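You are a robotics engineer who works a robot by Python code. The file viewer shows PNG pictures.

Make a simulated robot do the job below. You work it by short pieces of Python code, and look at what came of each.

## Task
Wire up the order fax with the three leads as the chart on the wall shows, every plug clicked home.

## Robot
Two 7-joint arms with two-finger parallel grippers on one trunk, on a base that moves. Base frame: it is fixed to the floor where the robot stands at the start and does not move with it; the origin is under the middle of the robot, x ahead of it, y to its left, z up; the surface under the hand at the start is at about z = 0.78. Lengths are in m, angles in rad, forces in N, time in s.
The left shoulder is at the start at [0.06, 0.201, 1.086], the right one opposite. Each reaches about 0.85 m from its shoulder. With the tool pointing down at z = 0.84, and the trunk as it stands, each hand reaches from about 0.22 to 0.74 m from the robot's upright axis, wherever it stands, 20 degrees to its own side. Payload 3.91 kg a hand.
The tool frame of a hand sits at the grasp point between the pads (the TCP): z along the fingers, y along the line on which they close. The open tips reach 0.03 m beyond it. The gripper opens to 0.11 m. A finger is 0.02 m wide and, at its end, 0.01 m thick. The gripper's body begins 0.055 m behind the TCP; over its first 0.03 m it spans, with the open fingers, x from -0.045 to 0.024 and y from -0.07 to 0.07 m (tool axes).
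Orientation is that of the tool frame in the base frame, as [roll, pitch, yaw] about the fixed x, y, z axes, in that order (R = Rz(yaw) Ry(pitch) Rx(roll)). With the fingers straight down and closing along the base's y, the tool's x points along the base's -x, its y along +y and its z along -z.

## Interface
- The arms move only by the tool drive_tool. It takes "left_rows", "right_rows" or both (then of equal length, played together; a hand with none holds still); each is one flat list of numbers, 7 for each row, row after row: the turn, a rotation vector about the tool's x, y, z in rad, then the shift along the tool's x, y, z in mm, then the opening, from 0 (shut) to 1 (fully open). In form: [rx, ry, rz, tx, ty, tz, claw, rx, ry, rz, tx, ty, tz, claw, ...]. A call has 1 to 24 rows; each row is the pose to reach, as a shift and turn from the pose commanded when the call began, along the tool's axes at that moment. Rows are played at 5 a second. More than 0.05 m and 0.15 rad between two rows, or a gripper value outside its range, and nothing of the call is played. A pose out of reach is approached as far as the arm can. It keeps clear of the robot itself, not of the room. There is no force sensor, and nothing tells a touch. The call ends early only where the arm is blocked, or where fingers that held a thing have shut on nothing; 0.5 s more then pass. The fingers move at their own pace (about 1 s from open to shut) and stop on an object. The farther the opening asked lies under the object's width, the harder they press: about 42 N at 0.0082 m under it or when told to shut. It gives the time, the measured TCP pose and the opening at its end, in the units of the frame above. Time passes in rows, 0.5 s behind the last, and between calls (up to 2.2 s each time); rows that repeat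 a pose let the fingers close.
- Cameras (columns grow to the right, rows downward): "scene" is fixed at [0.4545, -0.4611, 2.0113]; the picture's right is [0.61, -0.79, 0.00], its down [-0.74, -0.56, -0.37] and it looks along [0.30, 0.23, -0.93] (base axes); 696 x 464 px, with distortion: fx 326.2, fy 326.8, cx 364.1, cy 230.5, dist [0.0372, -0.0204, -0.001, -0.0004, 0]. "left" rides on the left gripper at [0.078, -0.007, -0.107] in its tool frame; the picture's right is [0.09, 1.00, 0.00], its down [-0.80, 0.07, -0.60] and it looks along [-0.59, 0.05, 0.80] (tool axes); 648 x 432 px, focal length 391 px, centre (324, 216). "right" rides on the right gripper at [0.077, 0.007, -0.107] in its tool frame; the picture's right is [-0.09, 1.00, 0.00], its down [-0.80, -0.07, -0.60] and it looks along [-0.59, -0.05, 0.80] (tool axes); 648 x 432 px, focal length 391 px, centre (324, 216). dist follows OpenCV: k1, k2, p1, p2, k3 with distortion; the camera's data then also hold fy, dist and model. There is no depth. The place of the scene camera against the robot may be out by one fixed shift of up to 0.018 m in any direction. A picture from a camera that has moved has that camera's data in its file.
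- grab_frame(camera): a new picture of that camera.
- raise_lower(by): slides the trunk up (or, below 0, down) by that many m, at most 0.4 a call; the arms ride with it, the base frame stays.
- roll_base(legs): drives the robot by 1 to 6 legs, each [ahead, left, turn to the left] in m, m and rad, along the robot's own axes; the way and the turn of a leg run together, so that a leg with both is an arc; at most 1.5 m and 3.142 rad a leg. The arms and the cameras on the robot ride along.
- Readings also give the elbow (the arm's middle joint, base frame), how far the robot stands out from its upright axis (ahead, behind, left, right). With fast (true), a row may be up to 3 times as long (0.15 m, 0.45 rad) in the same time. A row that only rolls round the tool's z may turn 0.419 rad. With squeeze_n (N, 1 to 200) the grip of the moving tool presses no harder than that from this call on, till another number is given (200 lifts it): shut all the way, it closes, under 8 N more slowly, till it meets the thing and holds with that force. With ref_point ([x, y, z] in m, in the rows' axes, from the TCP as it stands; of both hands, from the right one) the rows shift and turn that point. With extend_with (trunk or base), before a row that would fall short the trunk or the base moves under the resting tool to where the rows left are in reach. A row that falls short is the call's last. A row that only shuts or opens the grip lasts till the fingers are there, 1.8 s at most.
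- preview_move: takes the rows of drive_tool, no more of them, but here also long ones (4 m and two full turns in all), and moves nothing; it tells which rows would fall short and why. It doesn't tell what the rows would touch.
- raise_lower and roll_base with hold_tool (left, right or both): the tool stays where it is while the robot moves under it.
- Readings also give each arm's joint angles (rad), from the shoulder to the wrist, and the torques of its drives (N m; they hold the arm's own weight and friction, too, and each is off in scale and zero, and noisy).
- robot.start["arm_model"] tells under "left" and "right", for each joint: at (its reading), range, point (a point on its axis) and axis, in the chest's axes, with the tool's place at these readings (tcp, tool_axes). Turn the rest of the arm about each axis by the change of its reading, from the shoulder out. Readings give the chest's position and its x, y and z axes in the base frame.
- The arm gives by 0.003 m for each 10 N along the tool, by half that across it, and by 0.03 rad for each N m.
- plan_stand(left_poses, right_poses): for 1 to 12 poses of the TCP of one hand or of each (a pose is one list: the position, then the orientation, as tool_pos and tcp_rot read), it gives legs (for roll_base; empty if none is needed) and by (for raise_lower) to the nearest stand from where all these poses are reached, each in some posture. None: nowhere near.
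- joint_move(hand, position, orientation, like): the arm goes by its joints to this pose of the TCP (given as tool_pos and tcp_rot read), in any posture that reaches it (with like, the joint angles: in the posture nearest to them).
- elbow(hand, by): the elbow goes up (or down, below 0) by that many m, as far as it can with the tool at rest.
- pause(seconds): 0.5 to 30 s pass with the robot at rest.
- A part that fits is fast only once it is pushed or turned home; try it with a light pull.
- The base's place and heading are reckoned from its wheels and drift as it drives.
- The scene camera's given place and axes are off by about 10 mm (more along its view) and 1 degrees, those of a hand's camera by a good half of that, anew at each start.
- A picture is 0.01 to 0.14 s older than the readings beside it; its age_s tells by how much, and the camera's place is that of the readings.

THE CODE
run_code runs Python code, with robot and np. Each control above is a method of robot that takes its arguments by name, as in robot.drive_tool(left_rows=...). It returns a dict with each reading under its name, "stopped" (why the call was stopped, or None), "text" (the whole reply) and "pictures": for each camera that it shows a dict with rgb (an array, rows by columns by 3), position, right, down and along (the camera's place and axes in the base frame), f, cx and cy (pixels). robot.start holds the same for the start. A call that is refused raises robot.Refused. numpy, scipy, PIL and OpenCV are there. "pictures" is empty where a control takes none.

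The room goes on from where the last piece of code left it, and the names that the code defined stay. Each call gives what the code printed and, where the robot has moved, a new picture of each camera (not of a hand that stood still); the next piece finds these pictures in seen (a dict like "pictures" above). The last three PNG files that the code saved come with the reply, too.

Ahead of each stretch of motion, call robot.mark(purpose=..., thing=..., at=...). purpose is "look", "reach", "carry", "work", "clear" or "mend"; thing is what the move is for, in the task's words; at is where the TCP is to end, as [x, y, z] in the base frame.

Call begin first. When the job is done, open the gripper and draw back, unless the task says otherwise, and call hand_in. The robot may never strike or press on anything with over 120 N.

Request:
begin()

```text
The code runs in /workdir/runs/start0.
time: 0.0
left_tool_pos: [0.427, 0.3234, 1.1734]
left_tcp_rot: [3.141, -0.002, -3.141]
left_finger_gap: 0.11
left_joint angles: [-0.017, 0.159, -0.068, 1.468, -0.34, 1.503, -0.03]
left_joint torques: [-2.93, -7.63, 2.39, -6.26, -0.02, -0.02, 0.04]
left_elbow: [0.1152, 0.3131, 1.3994]
right_tool_pos: [0.3642, -0.3607, 1.1293]
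right_tcp_rot: [-3.14, -0.001, 3.141]
right_finger_gap: 0.11
right_joint angles: [-0.171, 0.007, -0.382, 1.726, -0.349, 1.347, -0.145]
right_joint torques: [-2.37, -4.96, 2.6, -5.83, 0.03, 0.07, -0.19]
right_elbow: [0.0614, -0.3147, 1.4028]
trunk travel left (down, up): [-0.53, 0.06]
robot x, y, heading: [0.0011, -0.0026, -0.003]
stands out: [0.471, 0.287, 0.394, 0.431]
chest position: [0.0012, -0.0, 1.0861]
chest axes: [[1.0, 0.0, -0.0013], [0.0, 1.0, 0.0001], [0.0013, -0.0001, 1.0]]
at 0 s; pictures: scene, right, left
```

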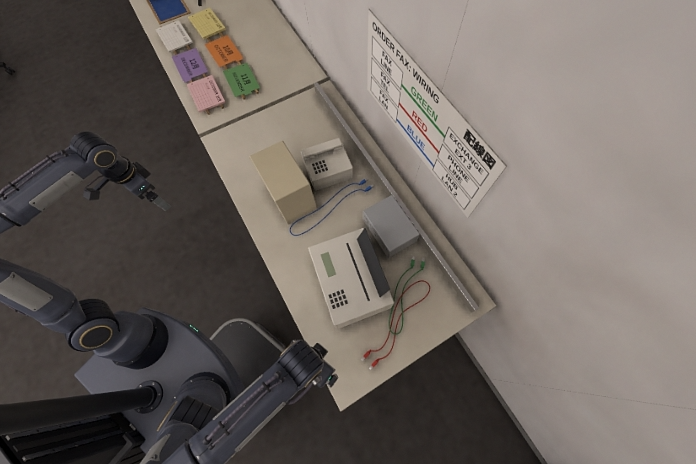

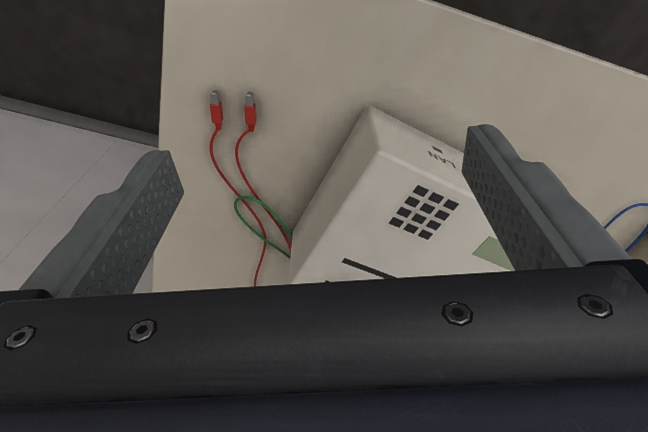

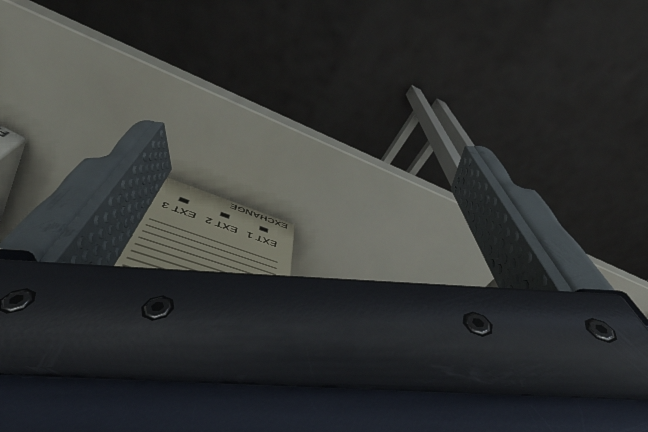

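```python
import cv2, json
from PIL import Image
print(robot.start.keys())
print(robot.start['arm_model'])
P=robot.start['pictures']
for k,v in P.items():
    print(k,{a:b for a,b in v.items() if a!='rgb'})
def crop(rgb,x0,y0,x1,y1,s,name):
    im=Image.fromarray(rgb[y0:y1,x0:x1]).resize((int((x1-x0)*s),int((y1-y0)*s)),Image.BICUBIC); im.save(name)
crop(P['scene']['rgb'],350,0,520,230,5,'a.png')
crop(P['scene']['rgb'],230,110,460,390,4,'b.png')
```

```text
dict_keys(['stopped', 'text', 'time', 'left_tool_pos', 'left_tcp_rot', 'left_finger_gap', 'left_joint angles', 'left_joint torques', 'left_elbow', 'right_tool_pos', 'right_tcp_rot', 'right_finger_gap', 'right_joint angles', 'right_joint torques', 'right_elbow', 'trunk travel left (down, up)', 'robot x, y, heading', 'stands out', 'chest position', 'chest axes', 'pictures', 'arm_model'])
{'left': {'at': [-0.01658, 0.15813, -0.06754, 1.46747, -0.33982, 1.50203, -0.02897], 'range': [[-2.25147, 2.25147], [-1.46608, 2.05949], [-2.56563, 2.56563], [0.03491, 2.6529], [-2.86234, 2.86234], [-2.00713, 2.00713], [-3.00197, 3.00197]], 'point': [[0.0588, 0.1463, -0.1509], [0.0586, 0.2015, 0.0003], [0.0745, 0.2356, 0.0945], [0.1114, 0.3151, 0.3142], [0.211, 0.318, 0.3075], [0.4226, 0.3241, 0.2933], [0.4227, 0.3241, 0.2233]], 'axis': [[-0.0012, 0.343, 0.9394], [0.017, 0.9392, -0.3429], [-0.1562, -0.3362, -0.9287], [-0.0496, 0.9418, -0.3326], [-0.9973, -0.0289, 0.0671], [-0.0289, 0.9996, -0.0001], [-0.0015, 0.0001, 1.0]], 'slides': [False, False, False, False, False, False, False], 'tcp': [0.4229, 0.3241, 0.0883], 'tool_axes': [[-1.0, 0.0001, -0.0015], [0.0001, 1.0, -0.0001], [0.0015, -0.0001, -1.0]]}, 'right': {'at': [-0.17069, 0.00681, -0.38223, 1.72543, -0.34819, 1.34687, -0.14416], 'range': [[-2.25147, 2.25147], [-1.46608, 2.05949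], [-2.56563, 2.56563], [0.03491, 2.6529], [-2.86234, 2.86234], [-2.00713, 2.00713], [-3.00197, 3.00197]], 'point': [[0.0588, -0.1461, -0.1509], [0.0586, -0.2013, 0.0003], [0.0592, -0.236, 0.0956], [0.0605, -0.3168, 0.318], [0.1569, -0.3308, 0.2959], [0.3616, -0.3606, 0.2492], [0.3618, -0.3606, 0.1792]], 'axis': [[0.0012, 0.3428, -0.9394], [-0.1703, 0.9257, 0.3376], [0.0055, -0.3417, 0.9398], [0.2096, 0.9193, 0.3331], [0.9653, -0.1401, -0.2205], [0.1437, 0.9896, 0.0003], [0.0016, 0.0001, -1.0]], 'slides': [False, False, False, False, False, False, False], 'tcp': [0.362, -0.3605, 0.0442], 'tool_axes': [[-1.0, 0.0, -0.0016], [0.0, 1.0, 0.0001], [0.0016, 0.0001, -1.0]]}}
scene {'position': array([ 0.4545, -0.4611,  2.0113]), 'right': array([ 0.6069, -0.7948,  0.    ]), 'down': array([-0.737 , -0.5627, -0.3745]), 'along': array([ 0.2977,  0.2273, -0.9272]), 'f': 326.2, 'cx': 364.1, 'cy': 230.5, 'fy': 326.8, 'dist': array([ 0.0372, -0.0204, -0.001 , -0.0004,  0.    ]), 'model': 'radial', 'age_s': 0.121}
right {'position': array([ 0.2872, -0.3531,  1.2361]), 'right': array([0.0894, 0.996 , 0.0011]), 'down': array([ 0.8019, -0.0727,  0.5929]), 'along': array([ 0.5906, -0.0521, -0.8053]), 'f': 391.1, 'cx': 324.0, 'cy': 216.0, 'age_s': 0.031}
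left {'position': array([0.3471, 0.3178, 1.2802]), 'right': array([-0.0882,  0.9961, -0.0011]), 'down': array([0.8011, 0.0717, 0.5943]), 'along': array([ 0.5921,  0.0516, -0.8042]), 'f': 391.1, 'cx': 324.0, 'cy': 216.0, 'age_s': 0.038}
at 0 s; pictures: a.png, b.png
```

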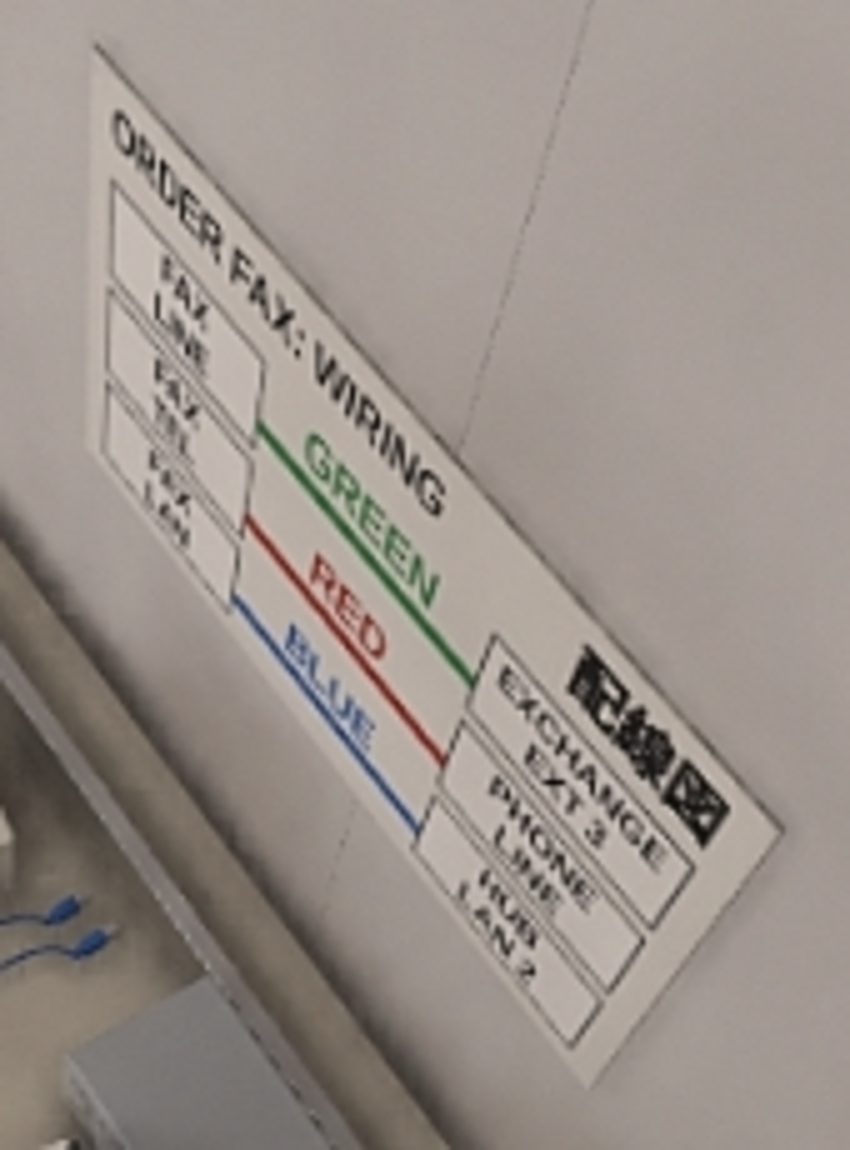

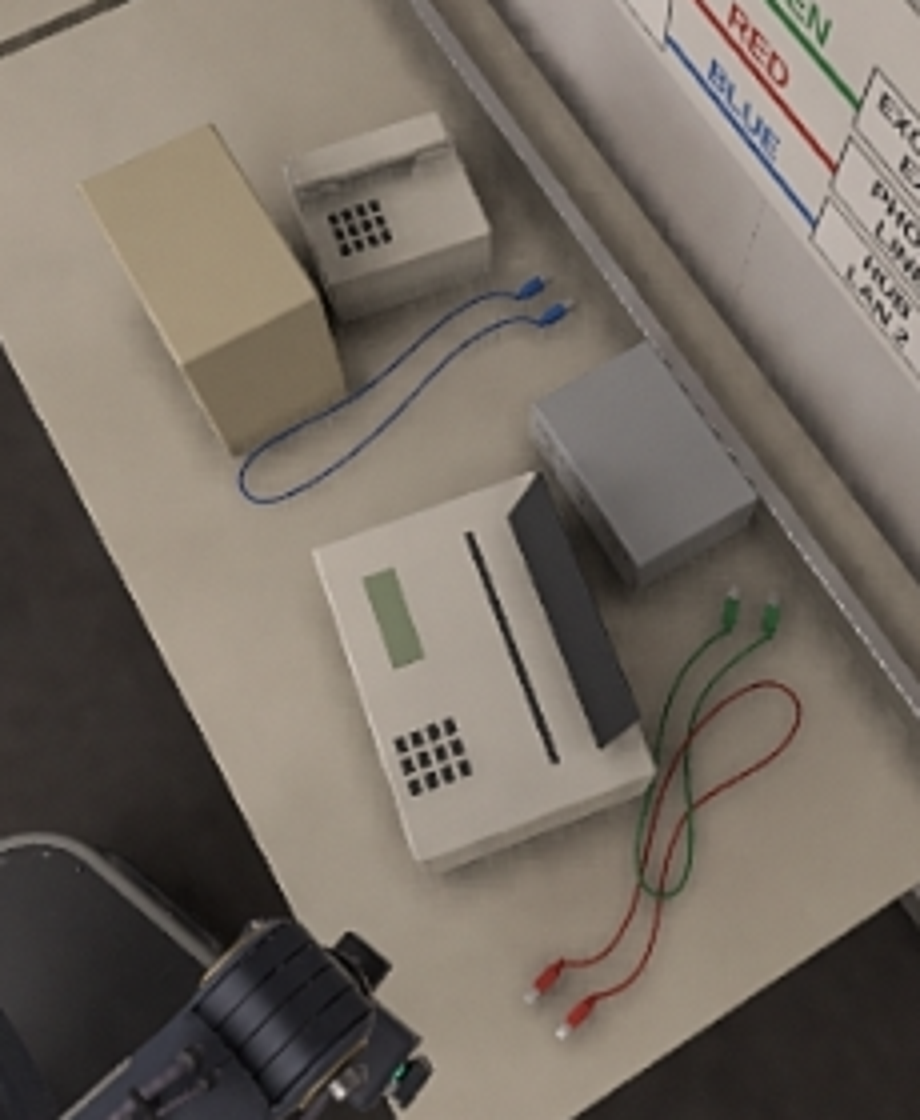

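```python
from scipy.spatial.transform import Rotation as Rot
def grab(cam,n=1):
    acc=None
    for i in range(n):
        r=robot.grab_frame(camera=cam); p=r['pictures'][cam]
        acc=p['rgb'].astype(float) if acc is None else acc+p['rgb']
    p=dict(p); p['rgb']=np.clip(acc/n+.5,0,255).astype(np.uint8); return p
def Kmat(p): return np.array([[p['f'],0,p['cx']],[0,p.get('fy',p['f']),p['cy']],[0,0,1.]])
def Rc(p): return np.stack([p['right'],p['down'],p['along']],1)
def proj(p,X):
    X=np.asarray(X,float); sh=X.shape[:-1]; X=X.reshape(-1,3)
    c=(X-p['position'])@Rc(p); x=c[:,0]/c[:,2]; y=c[:,1]/c[:,2]
    if 'dist' in p:
        k1,k2,p1,p2,k3=p['dist']; r2=x*x+y*y; f=1+k1*r2+k2*r2*r2+k3*r2**3
        x,y=x*f+2*p1*x*y+p2*(r2+2*x*x), y*f+p1*(r2+2*y*y)+2*p2*x*y
    return np.stack([x*p['f']+p['cx'],y*p.get('fy',p['f'])+p['cy']],1).reshape(sh+(2,))
def ray(p,uv):
    u=cv2.undistortPoints(np.array([[uv]],float),Kmat(p),np.array(p.get('dist',np.zeros(5)),float))[0,0]
    d=Rc(p)@np.array([u[0],u[1],1]); return d/np.linalg.norm(d)
def onz(p,uv,z):
    d=ray(p,uv); return p['position']+d*(z-p['position'][2])/d[2]
def tri(obs):
    A=np.zeros((3,3)); b=np.zeros(3)
    for p,uv in obs:
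        d=ray(p,uv); M=np.eye(3)-np.outer(d,d); A+=M; b+=M@p['position']
    X=np.linalg.solve(A,b); return X,[np.round(proj(p,X)-np.array(uv),1) for p,uv in obs]
def plane_view(p,O,U,V,w,h,res):
    jj,ii=np.meshgrid(np.arange(w),np.arange(h))
    X=np.array(O)+jj[...,None]*res*np.array(U)+ii[...,None]*res*np.array(V)
    uv=proj(p,X).astype(np.float32)
    return cv2.remap(p['rgb'],uv[...,0],uv[...,1],cv2.INTER_CUBIC)
np.set_printoptions(precision=4,suppress=True,linewidth=150)
S0=grab('scene',8); R0=grab('right',6); L0=grab('left',6)
def top(p,z,name,x0=0.2,x1=1.3,y0=-0.75,y1=0.65,res=0.001):
    im=plane_view(p,[x1,y1,z],[0,-1,0],[-1,0,0],int((y1-y0)/res),int((x1-x0)/res),res).copy()
    for x in np.arange(np.ceil(x0*10)/10,x1,0.1):
        i=int((x1-x)/res); cv2.line(im,(0,i),(im.shape[1],i),(0,255,255),1); cv2.putText(im,'%.1f'%x,(0,i-2),0,0.5,(255,255,0),1)
    for y in np.arange(np.ceil(y0*10)/10,y1,0.1):
        j=int((y1-y)/res); cv2.line(im,(j,0),(j,im.shape[0]),(0,255,255),1); cv2.putText(im,'%.1f'%y,(j+2,12),0,0.5,(255,255,0),1)
    Image.fromarray(im).save(name)
top(S0,0.78,'a.png')
src=np.float32([[369,9],[506.5,166],[468,217],[367.5,90]]); dst=np.float32([[0,0],[900,0],[900,600],[0,600]])
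Image.fromarray(cv2.warpPerspective(S0['rgb'],cv2.getPerspectiveTransform(src,dst),(900,600),flags=cv2.INTER_CUBIC)).save('b.png')
crop(R0['rgb'],180,70,520,300,4,'c.png')
```

```text
at 0 s; pictures: a.png, b.png, c.png
```

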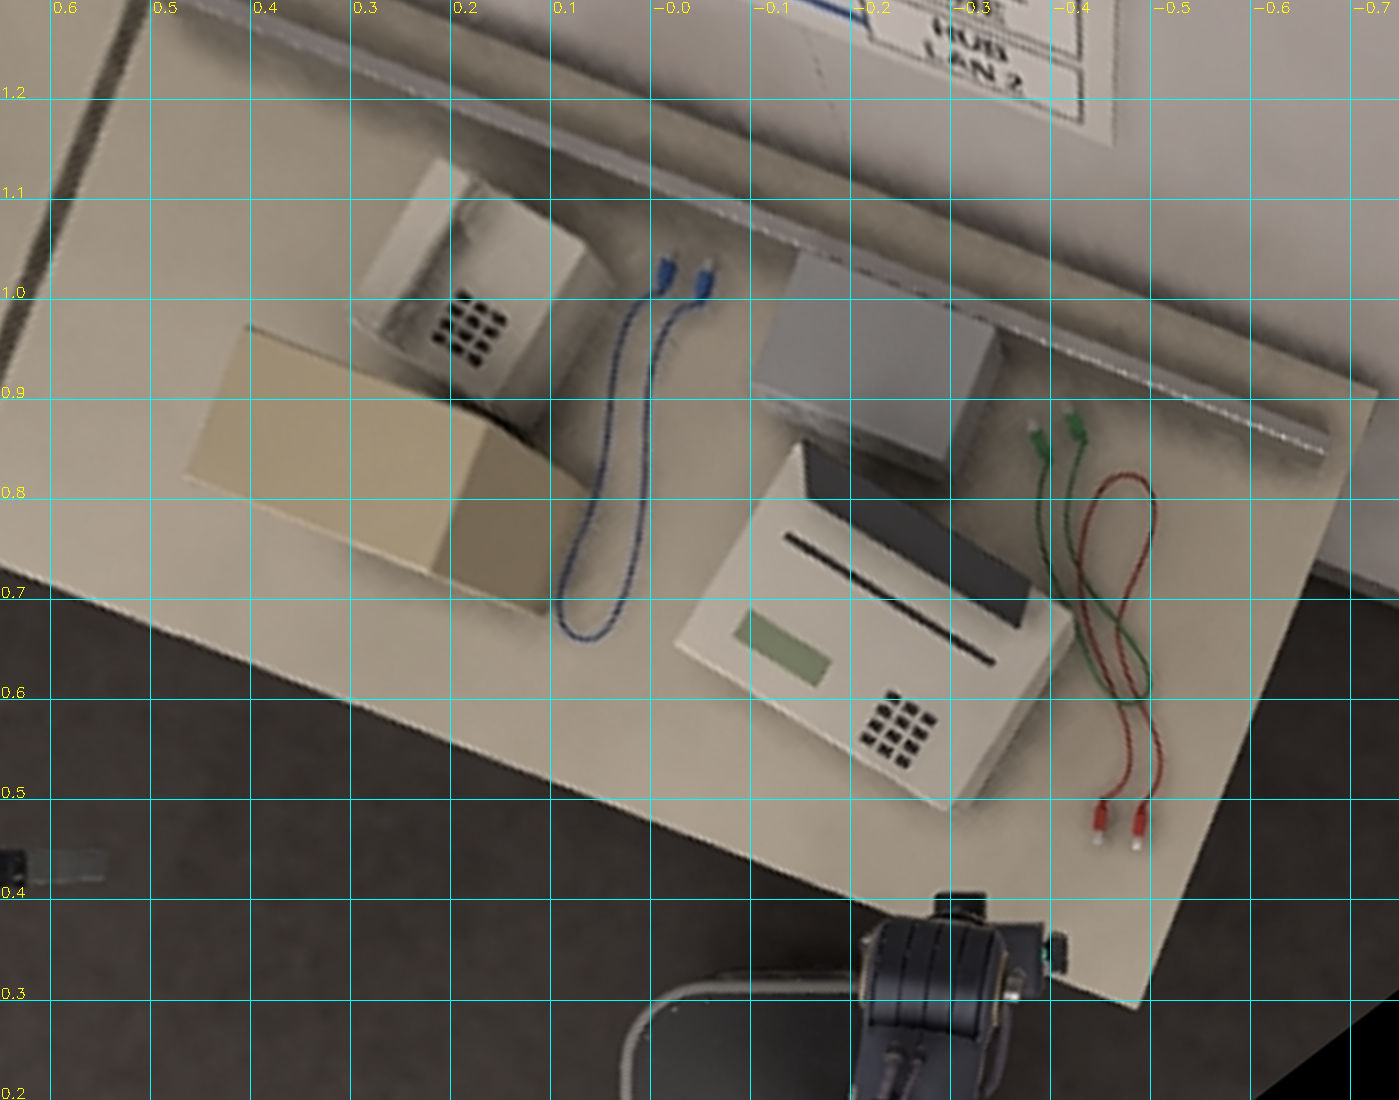

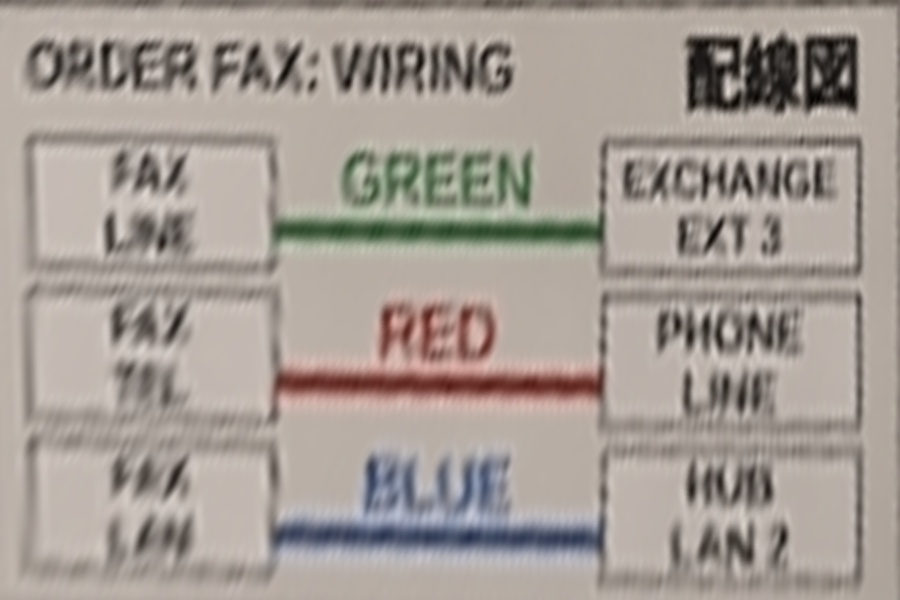

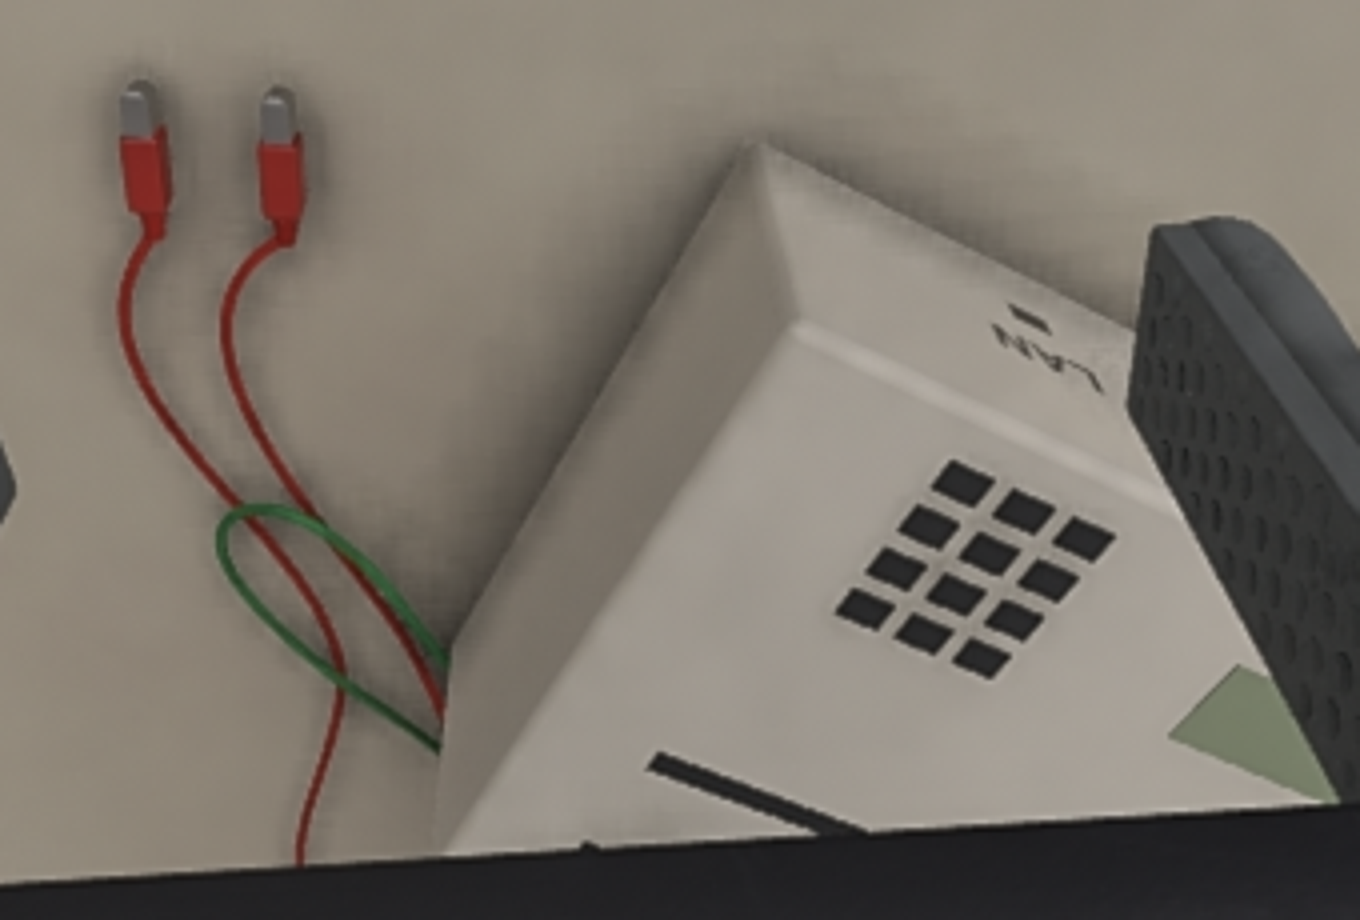

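```python
S0=grab('scene',24)
def cropg(rgb,x0,y0,x1,y1,s,name,step=10,gain=1.0,marks=None,flip=False):
    M=np.float32([[s,0,-(x0)*s],[0,s,-(y0)*s]])
    im=cv2.warpAffine(rgb,M,(int((x1-x0)*s),int((y1-y0)*s)),flags=cv2.INTER_CUBIC)
    im=np.clip(im*gain,0,255).astype(np.uint8)
    for x in range(int(np.ceil(x0/step)*step),x1,step):
        j=int((x-x0)*s); cv2.line(im,(j,0),(j,8),(255,255,0),1); cv2.putText(im,str(x),(j-12,20),0,0.4,(255,255,0),1)
        for y in range(int(np.ceil(y0/step)*step),y1,step):
            cv2.circle(im,(j,int((y-y0)*s)),1,(0,255,255),-1)
    for y in range(int(np.ceil(y0/step)*step),y1,step):
        i=int((y-y0)*s); cv2.line(im,(0,i),(8,i),(255,255,0),1); cv2.putText(im,str(y),(10,i+4),0,0.4,(255,255,0),1)
    if marks is not None:
        for m in np.array(marks).reshape(-1,2):
            cv2.drawMarker(im,(int(round((m[0]-x0)*s)),int(round((m[1]-y0)*s))),(255,0,255),cv2.MARKER_CROSS,9,1)
    if name: Image.fromarray(im).save(name)
    return im
cropg(S0['rgb'],335,180,440,290,10,'a.png',gain=1.4)
cropg(S0['rgb'],275,125,385,230,10,'b.png',gain=1.3)
cropg(L0['rgb'],100,160,320,290,6,'c.png',gain=1.5)
```

```text
at 0 s; pictures: a.png, b.png, c.png
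```

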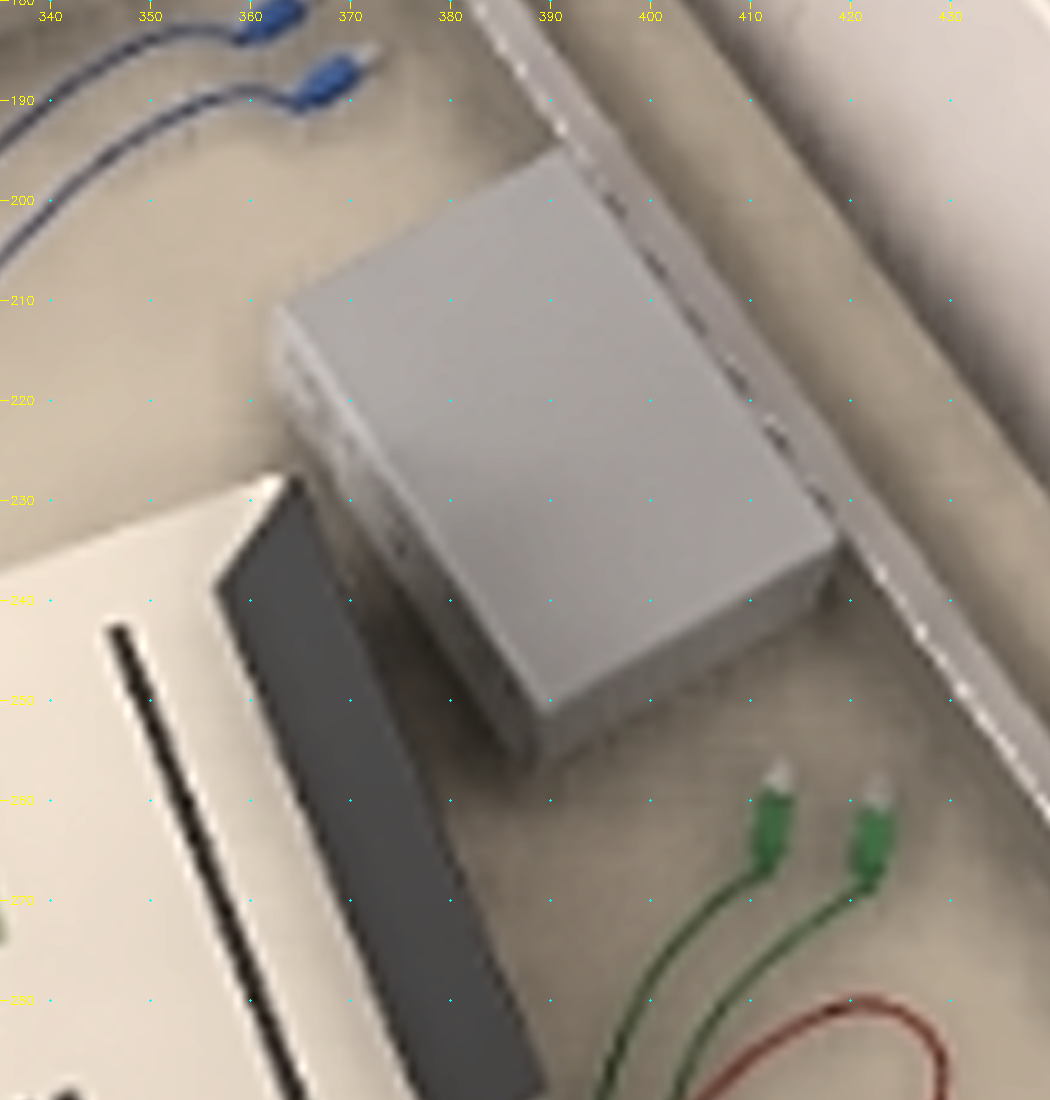

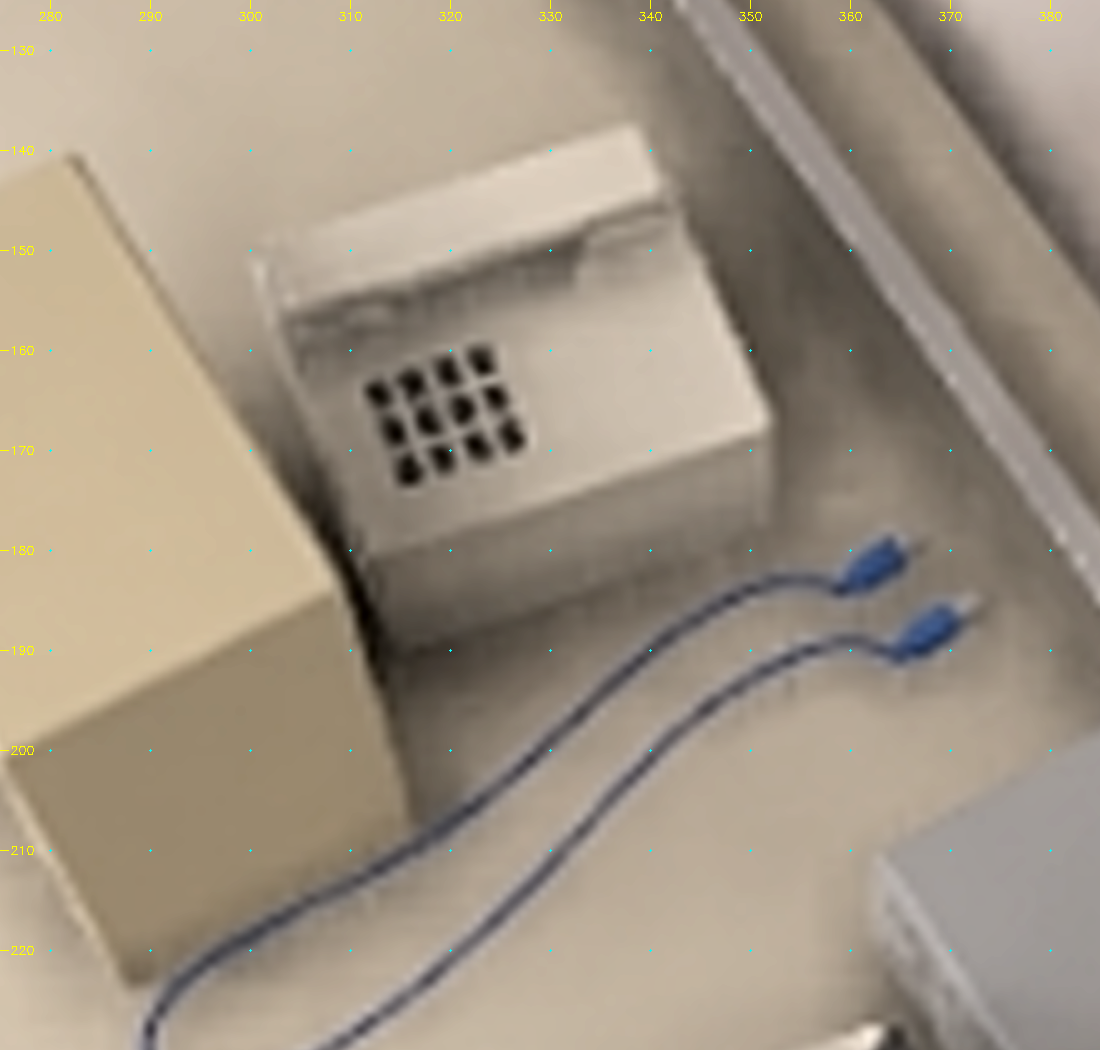

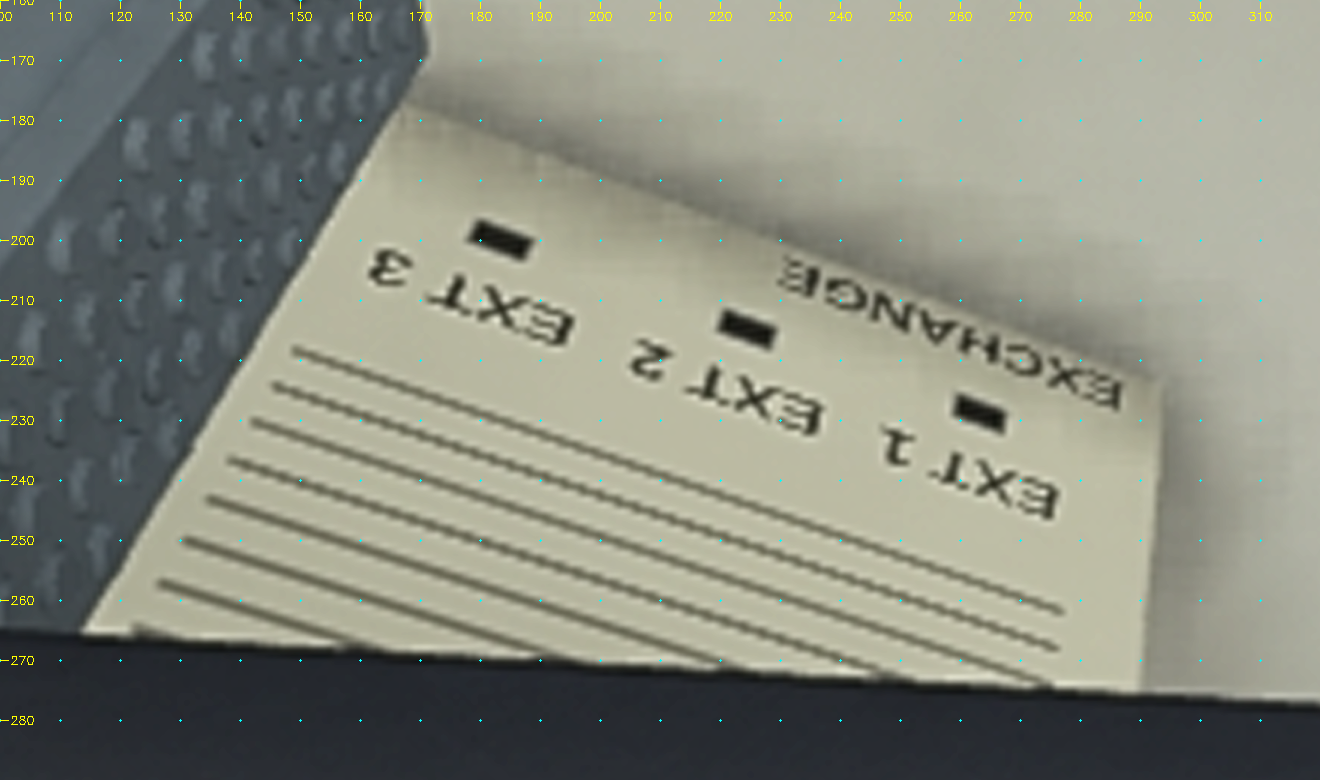

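```python
cropg(S0['rgb'],300,220,440,380,7,'a.png',gain=1.2)
cropg(R0['rgb'],195,80,275,150,14,'b.png',gain=1.3)
cropg(L0['rgb'],0,100,100,260,6,'c.png',gain=1.5)
```

```text
at 0 s; pictures: a.png, b.png, c.png
```

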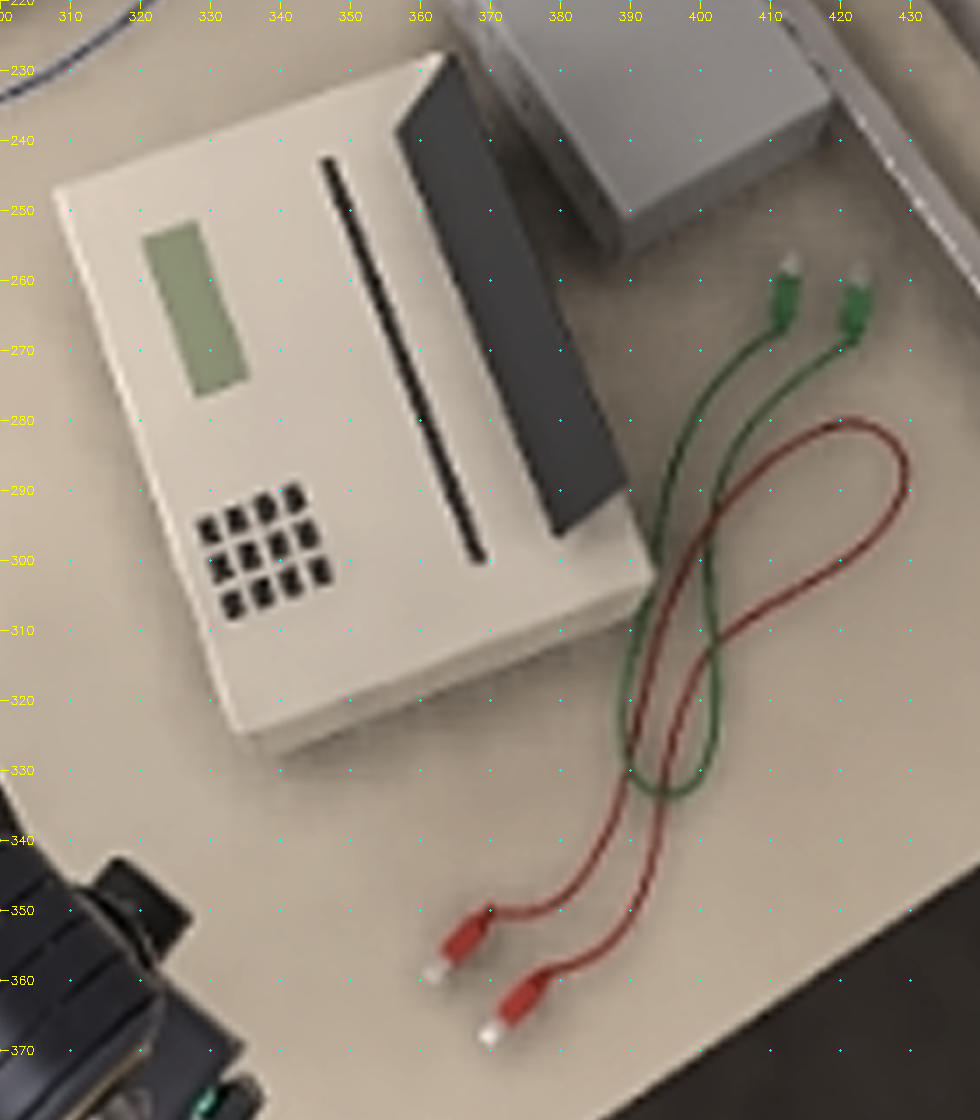

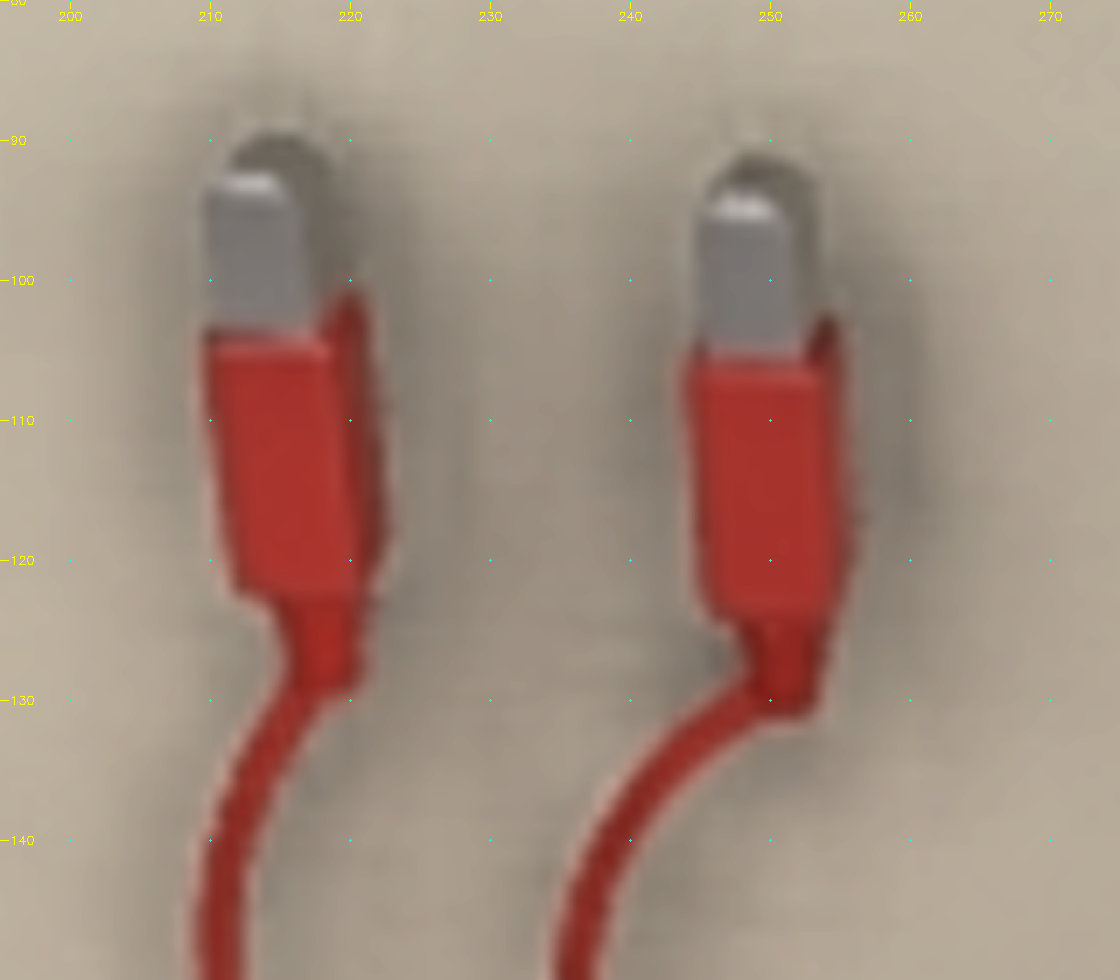

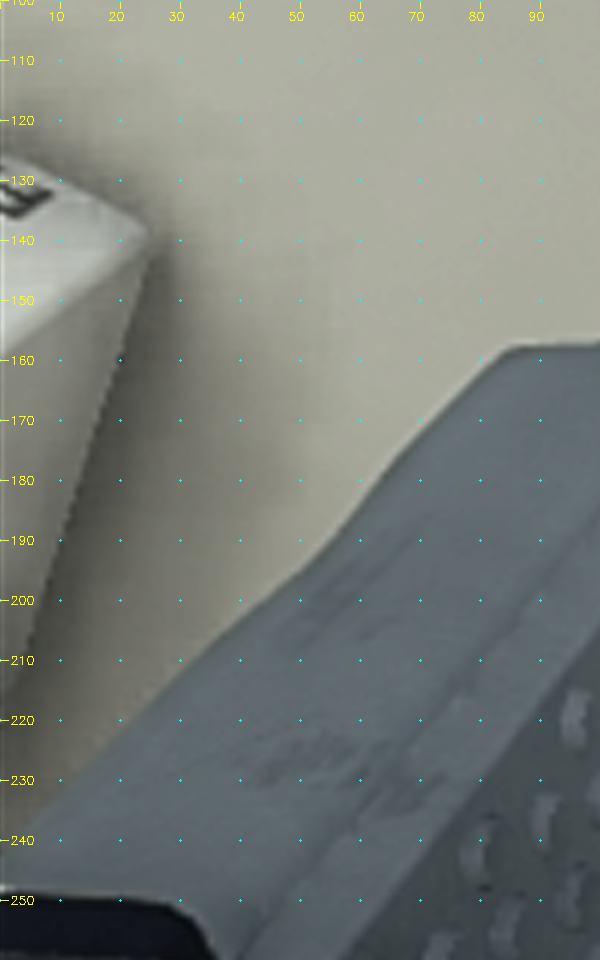

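```python
print('fax FR top',tri([(S0,(334,325)),(R0,(379.5,152))]))
print('fax FR bot',tri([(S0,(339,328)),(R0,(369,105))]))
print('red boot',tri([(S0,(366,354.5)),(R0,(249.5,115))]), tri([(S0,(374,363)),(R0,(215,113))]))
print('R on table', onz(R0,(369,105),.78), onz(R0,(463,153),.78), onz(R0,(293,232),.78), onz(R0,(249.5,115),.793), onz(R0,(215,113),.793))
print('L on table', onz(L0,(25,139),.78), onz(L0,(167,177),.78), onz(L0,(294,223.5),.78))
print('edge L',onz(L0,(30,0),.78),onz(L0,(450,192),.78),' edge R',onz(R0,(420,0),.78),onz(R0,(647,76),.78), onz(R0,(165,0),.78), onz(R0,(153,280),.78))
def vert(p,uvb,uvt,z=.78):
    B=onz(p,uvb,z); d=ray(p,uvt); t=np.dot(B[:2]-p['position'][:2],d[:2])/np.dot(d[:2],d[:2]); return B,p['position']+d*t
print('exch',vert(S0,(288,223.5),(275.5,200.5)),vert(S0,(316.3,207.5),(308.7,183.7)))
print('phone',vert(S0,(315,190),(311.5,181)),vert(S0,(352,177.5),(352,167.5)))
print('hub',vert(S0,(388.5,256.5),(389.5,251)),vert(S0,(417,239),(419,234)))
print('fax',vert(S0,(339,328),(334,325)),vert(S0,(390.5,308),(393.3,302)))
for n,z,pts in [('exch',.985,[(275.5,200.5),(308.7,183.7),(282,140),(249.5,156)]),('phone',.86,[(311.5,181),(352,167.5),(342,146),(304,159)]),('hub',.835,[(389.5,251),(419,234),(391,195),(363,210.5)]),('fax',.89,[(334,325),(393.3,302),(363,227.5),(308,247)])]:
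    print(n,[onz(S0,q,z) for q in pts])
print('blue',[onz(S0,q,.79) for q in [(362.7,181.3),(368,188),(366.5,179),(372,185.5)]])
print('green',[onz(S0,q,.79) for q in [(412.2,262.3),(422.3,263.6),(413,256.5),(423,257.7)]])
print('red',[onz(S0,q,.79) for q in [(366,354.5),(374,363)]])
cropg(S0['rgb'],430,250,510,330,10,'a.png',gain=1.4)
cropg(S0['rgb'],290,60,370,140,10,'b.png',gain=1.4)
cropg(S0['rgb'],0,220,350,464,4,'c.png',gain=2,step=50)
```

```text
fax FR top (array([ 0.4871, -0.3085,  0.8544]), [array([0.4, 0.3]), array([1.6, 0. ])])
fax FR bot (array([ 0.4949, -0.3074,  0.6943]), [array([-0.1, -0.1]), array([-0.4, -0. ])])
red boot (array([ 0.4759, -0.4571,  0.7561]), [array([0.8, 2.6]), array([6.7, 3.4])]) (array([ 0.4687, -0.4973,  0.7633]), [array([0.7, 3.4]), array([8.1, 4.9])])
R on table [ 0.4621 -0.3141  0.78  ] [ 0.537  -0.1942  0.78  ] [ 0.6471 -0.4314  0.78  ] [ 0.4566 -0.4562  0.793 ] [ 0.4505 -0.4962  0.793 ]
L on table [ 0.6198 -0.0757  0.78  ] [0.6645 0.1118 0.78  ] [0.7347 0.303  0.78  ]
edge L [ 0.4426 -0.0079  0.78  ] [0.6531 0.5367 0.78  ]  edge R [ 0.3555 -0.2594  0.78  ] [0.4565 0.0042 0.78  ] [ 0.332  -0.5209  0.78  ] [ 0.7266 -0.6745  0.78  ]
exch (array([0.6851, 0.1072, 0.78  ]), array([0.6855, 0.1071, 0.984 ])) (array([0.8108, 0.0626, 0.78  ]), array([0.8101, 0.063 , 0.9761]))
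phone (array([0.8706, 0.1208, 0.78  ]), array([0.8676, 0.1229, 0.8563])) (array([1.0151, 0.0332, 0.78  ]), array([1.0169, 0.0311, 0.858 ]))
hub (array([ 0.8205, -0.3027,  0.78  ]), array([ 0.8201, -0.3018,  0.8477])) (array([ 0.9498, -0.3509,  0.78  ]), array([ 0.9497, -0.3504,  0.8346]))
fax (array([ 0.4922, -0.3179,  0.78  ]), array([ 0.4852, -0.3164,  0.9266])) (array([ 0.6632, -0.425 ,  0.78  ]), array([ 0.6632, -0.4247,  0.9083]))
exch [array([0.6853, 0.1065, 0.985 ]), array([0.8071, 0.0585, 0.985 ]), array([0.8887, 0.2626, 0.985 ]), array([0.7624, 0.3088, 0.985 ])]
phone [array([0.8663, 0.121 , 0.86  ]), array([1.016 , 0.0303, 0.86  ]), array([1.0735, 0.1293, 0.86  ]), array([0.9268, 0.214 , 0.86  ])]
hub [array([ 0.8241, -0.3001,  0.835 ]), array([ 0.9495, -0.3504,  0.835 ]), array([ 1.022 , -0.1654,  0.835 ]), array([ 0.8977, -0.1172,  0.835 ])]
fax [array([ 0.4862, -0.3115,  0.89  ]), array([ 0.6667, -0.4241,  0.89  ]), array([ 0.8216, -0.1757,  0.89  ]), array([ 0.6397, -0.0636,  0.89  ])]
blue [array([ 1.0237, -0.0189,  0.79  ]), array([ 1.0115, -0.0567,  0.79  ]), array([ 1.0427, -0.025 ,  0.79  ]), array([ 1.0316, -0.063 ,  0.79  ])]
green [array([ 0.8543, -0.3908,  0.79  ]), array([ 0.8737, -0.4248,  0.79  ]), array([ 0.8757, -0.3801,  0.79  ]), array([ 0.8953, -0.4138,  0.79  ])]
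red [array([ 0.4804, -0.4497,  0.79  ]), array([ 0.4755, -0.4882,  0.79  ])]
at 0 s; pictures: a.png, b.png, c.png
```

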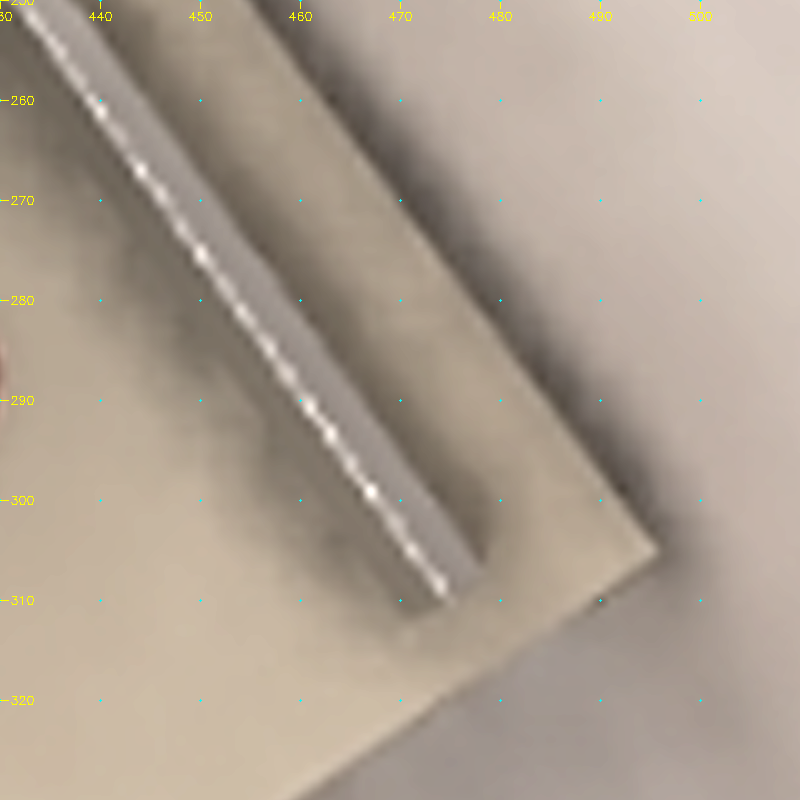

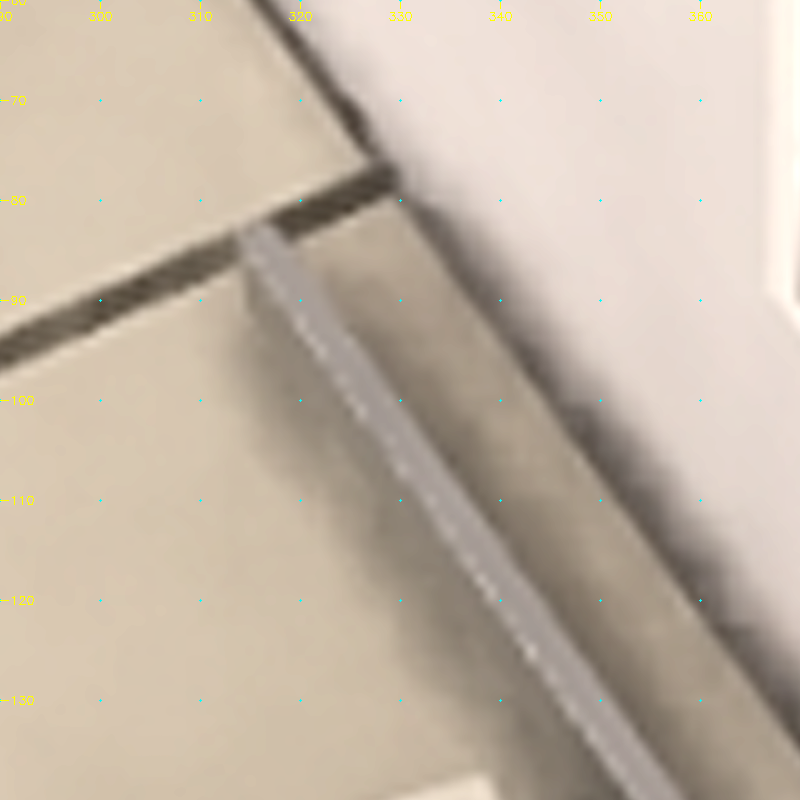

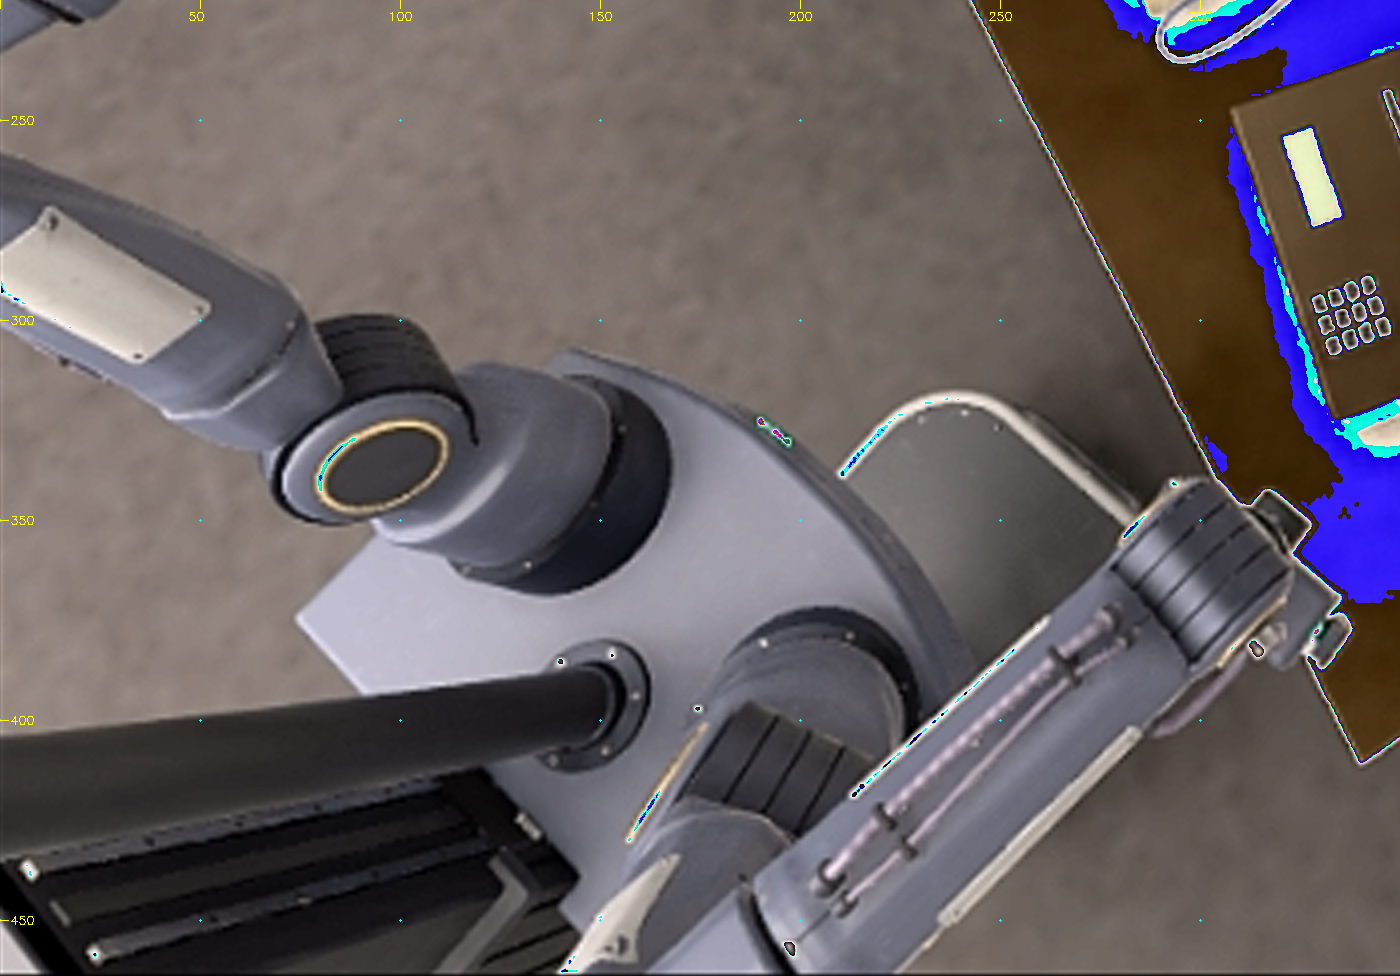

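```python
AM=robot.start['arm_model']
def fk(hand,q):
    m=AM[hand]; R=np.eye(3); t=np.zeros(3); pts=[]; axs=[]
    for i in range(7):
        p=np.array(m['point'][i]); a=np.array(m['axis'][i]); a=a/np.linalg.norm(a)
        pts.append(R@p+t); axs.append(R@a)
        Ri=Rot.from_rotvec(a*(q[i]-m['at'][i])).as_matrix()
        t=R@(p-Ri@p)+t; R=R@Ri
    return R@np.array(m['tcp'])+t, R@np.array(m['tool_axes']).T, np.array(pts), np.array(axs)
r=robot.grab_frame(camera='left'); print(r['text']); print(r.keys())
for p in (L0,R0,r['pictures']['left']): print(p['position'],p['right'],p['down'],p['along'])
for z in (0.85,0.9,0.95): print(z,[onz(S0,q,z) for q in [(74,375),(143,308),(205,333),(228,360),(243,385)]])
print([onz(S0,q,.25) for q in [(211,339),(238,317),(284,347)]])
cropg(S0['rgb'],60,280,320,464,5,'c.png',gain=1.6,step=20);
```

```text
taken
dict_keys(['stopped', 'text', 'taken', 'pictures'])
[0.3471 0.3178 1.2802] [-0.0882  0.9961 -0.0011] [0.8011 0.0717 0.5943] [ 0.5921  0.0516 -0.8042]
[ 0.2872 -0.3531  1.2361] [0.0894 0.996  0.0011] [ 0.8019 -0.0727  0.5929] [ 0.5906 -0.0521 -0.8053]
[0.3471 0.3178 1.2802] [-0.0882  0.9961 -0.0011] [0.8011 0.0717 0.5943] [ 0.5921  0.0516 -0.8042]
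0.85 [array([-0.1356,  0.2599,  0.85  ]), array([0.1332, 0.2559, 0.85  ]), array([0.2047, 0.0242, 0.85  ]), array([ 0.1923, -0.0994,  0.85  ]), array([ 0.1696, -0.1917,  0.85  ])]
0.9 [array([-0.1102,  0.2288,  0.9   ]), array([0.147 , 0.2251, 0.9   ]), array([0.2154, 0.0033, 0.9   ]), array([ 0.2035, -0.115 ,  0.9   ]), array([ 0.1818, -0.2033,  0.9   ])]
0.95 [array([-0.0848,  0.1978,  0.95  ]), array([0.1609, 0.1942, 0.95  ]), array([ 0.2262, -0.0176,  0.95  ]), array([ 0.2148, -0.1305,  0.95  ]), array([ 0.1941, -0.2149,  0.95  ])]
[array([0.074 , 0.2288, 0.25  ]), array([0.2327, 0.1989, 0.25  ]), array([ 0.2687, -0.0927,  0.25  ])]
at 0 s; pictures: c.png
```

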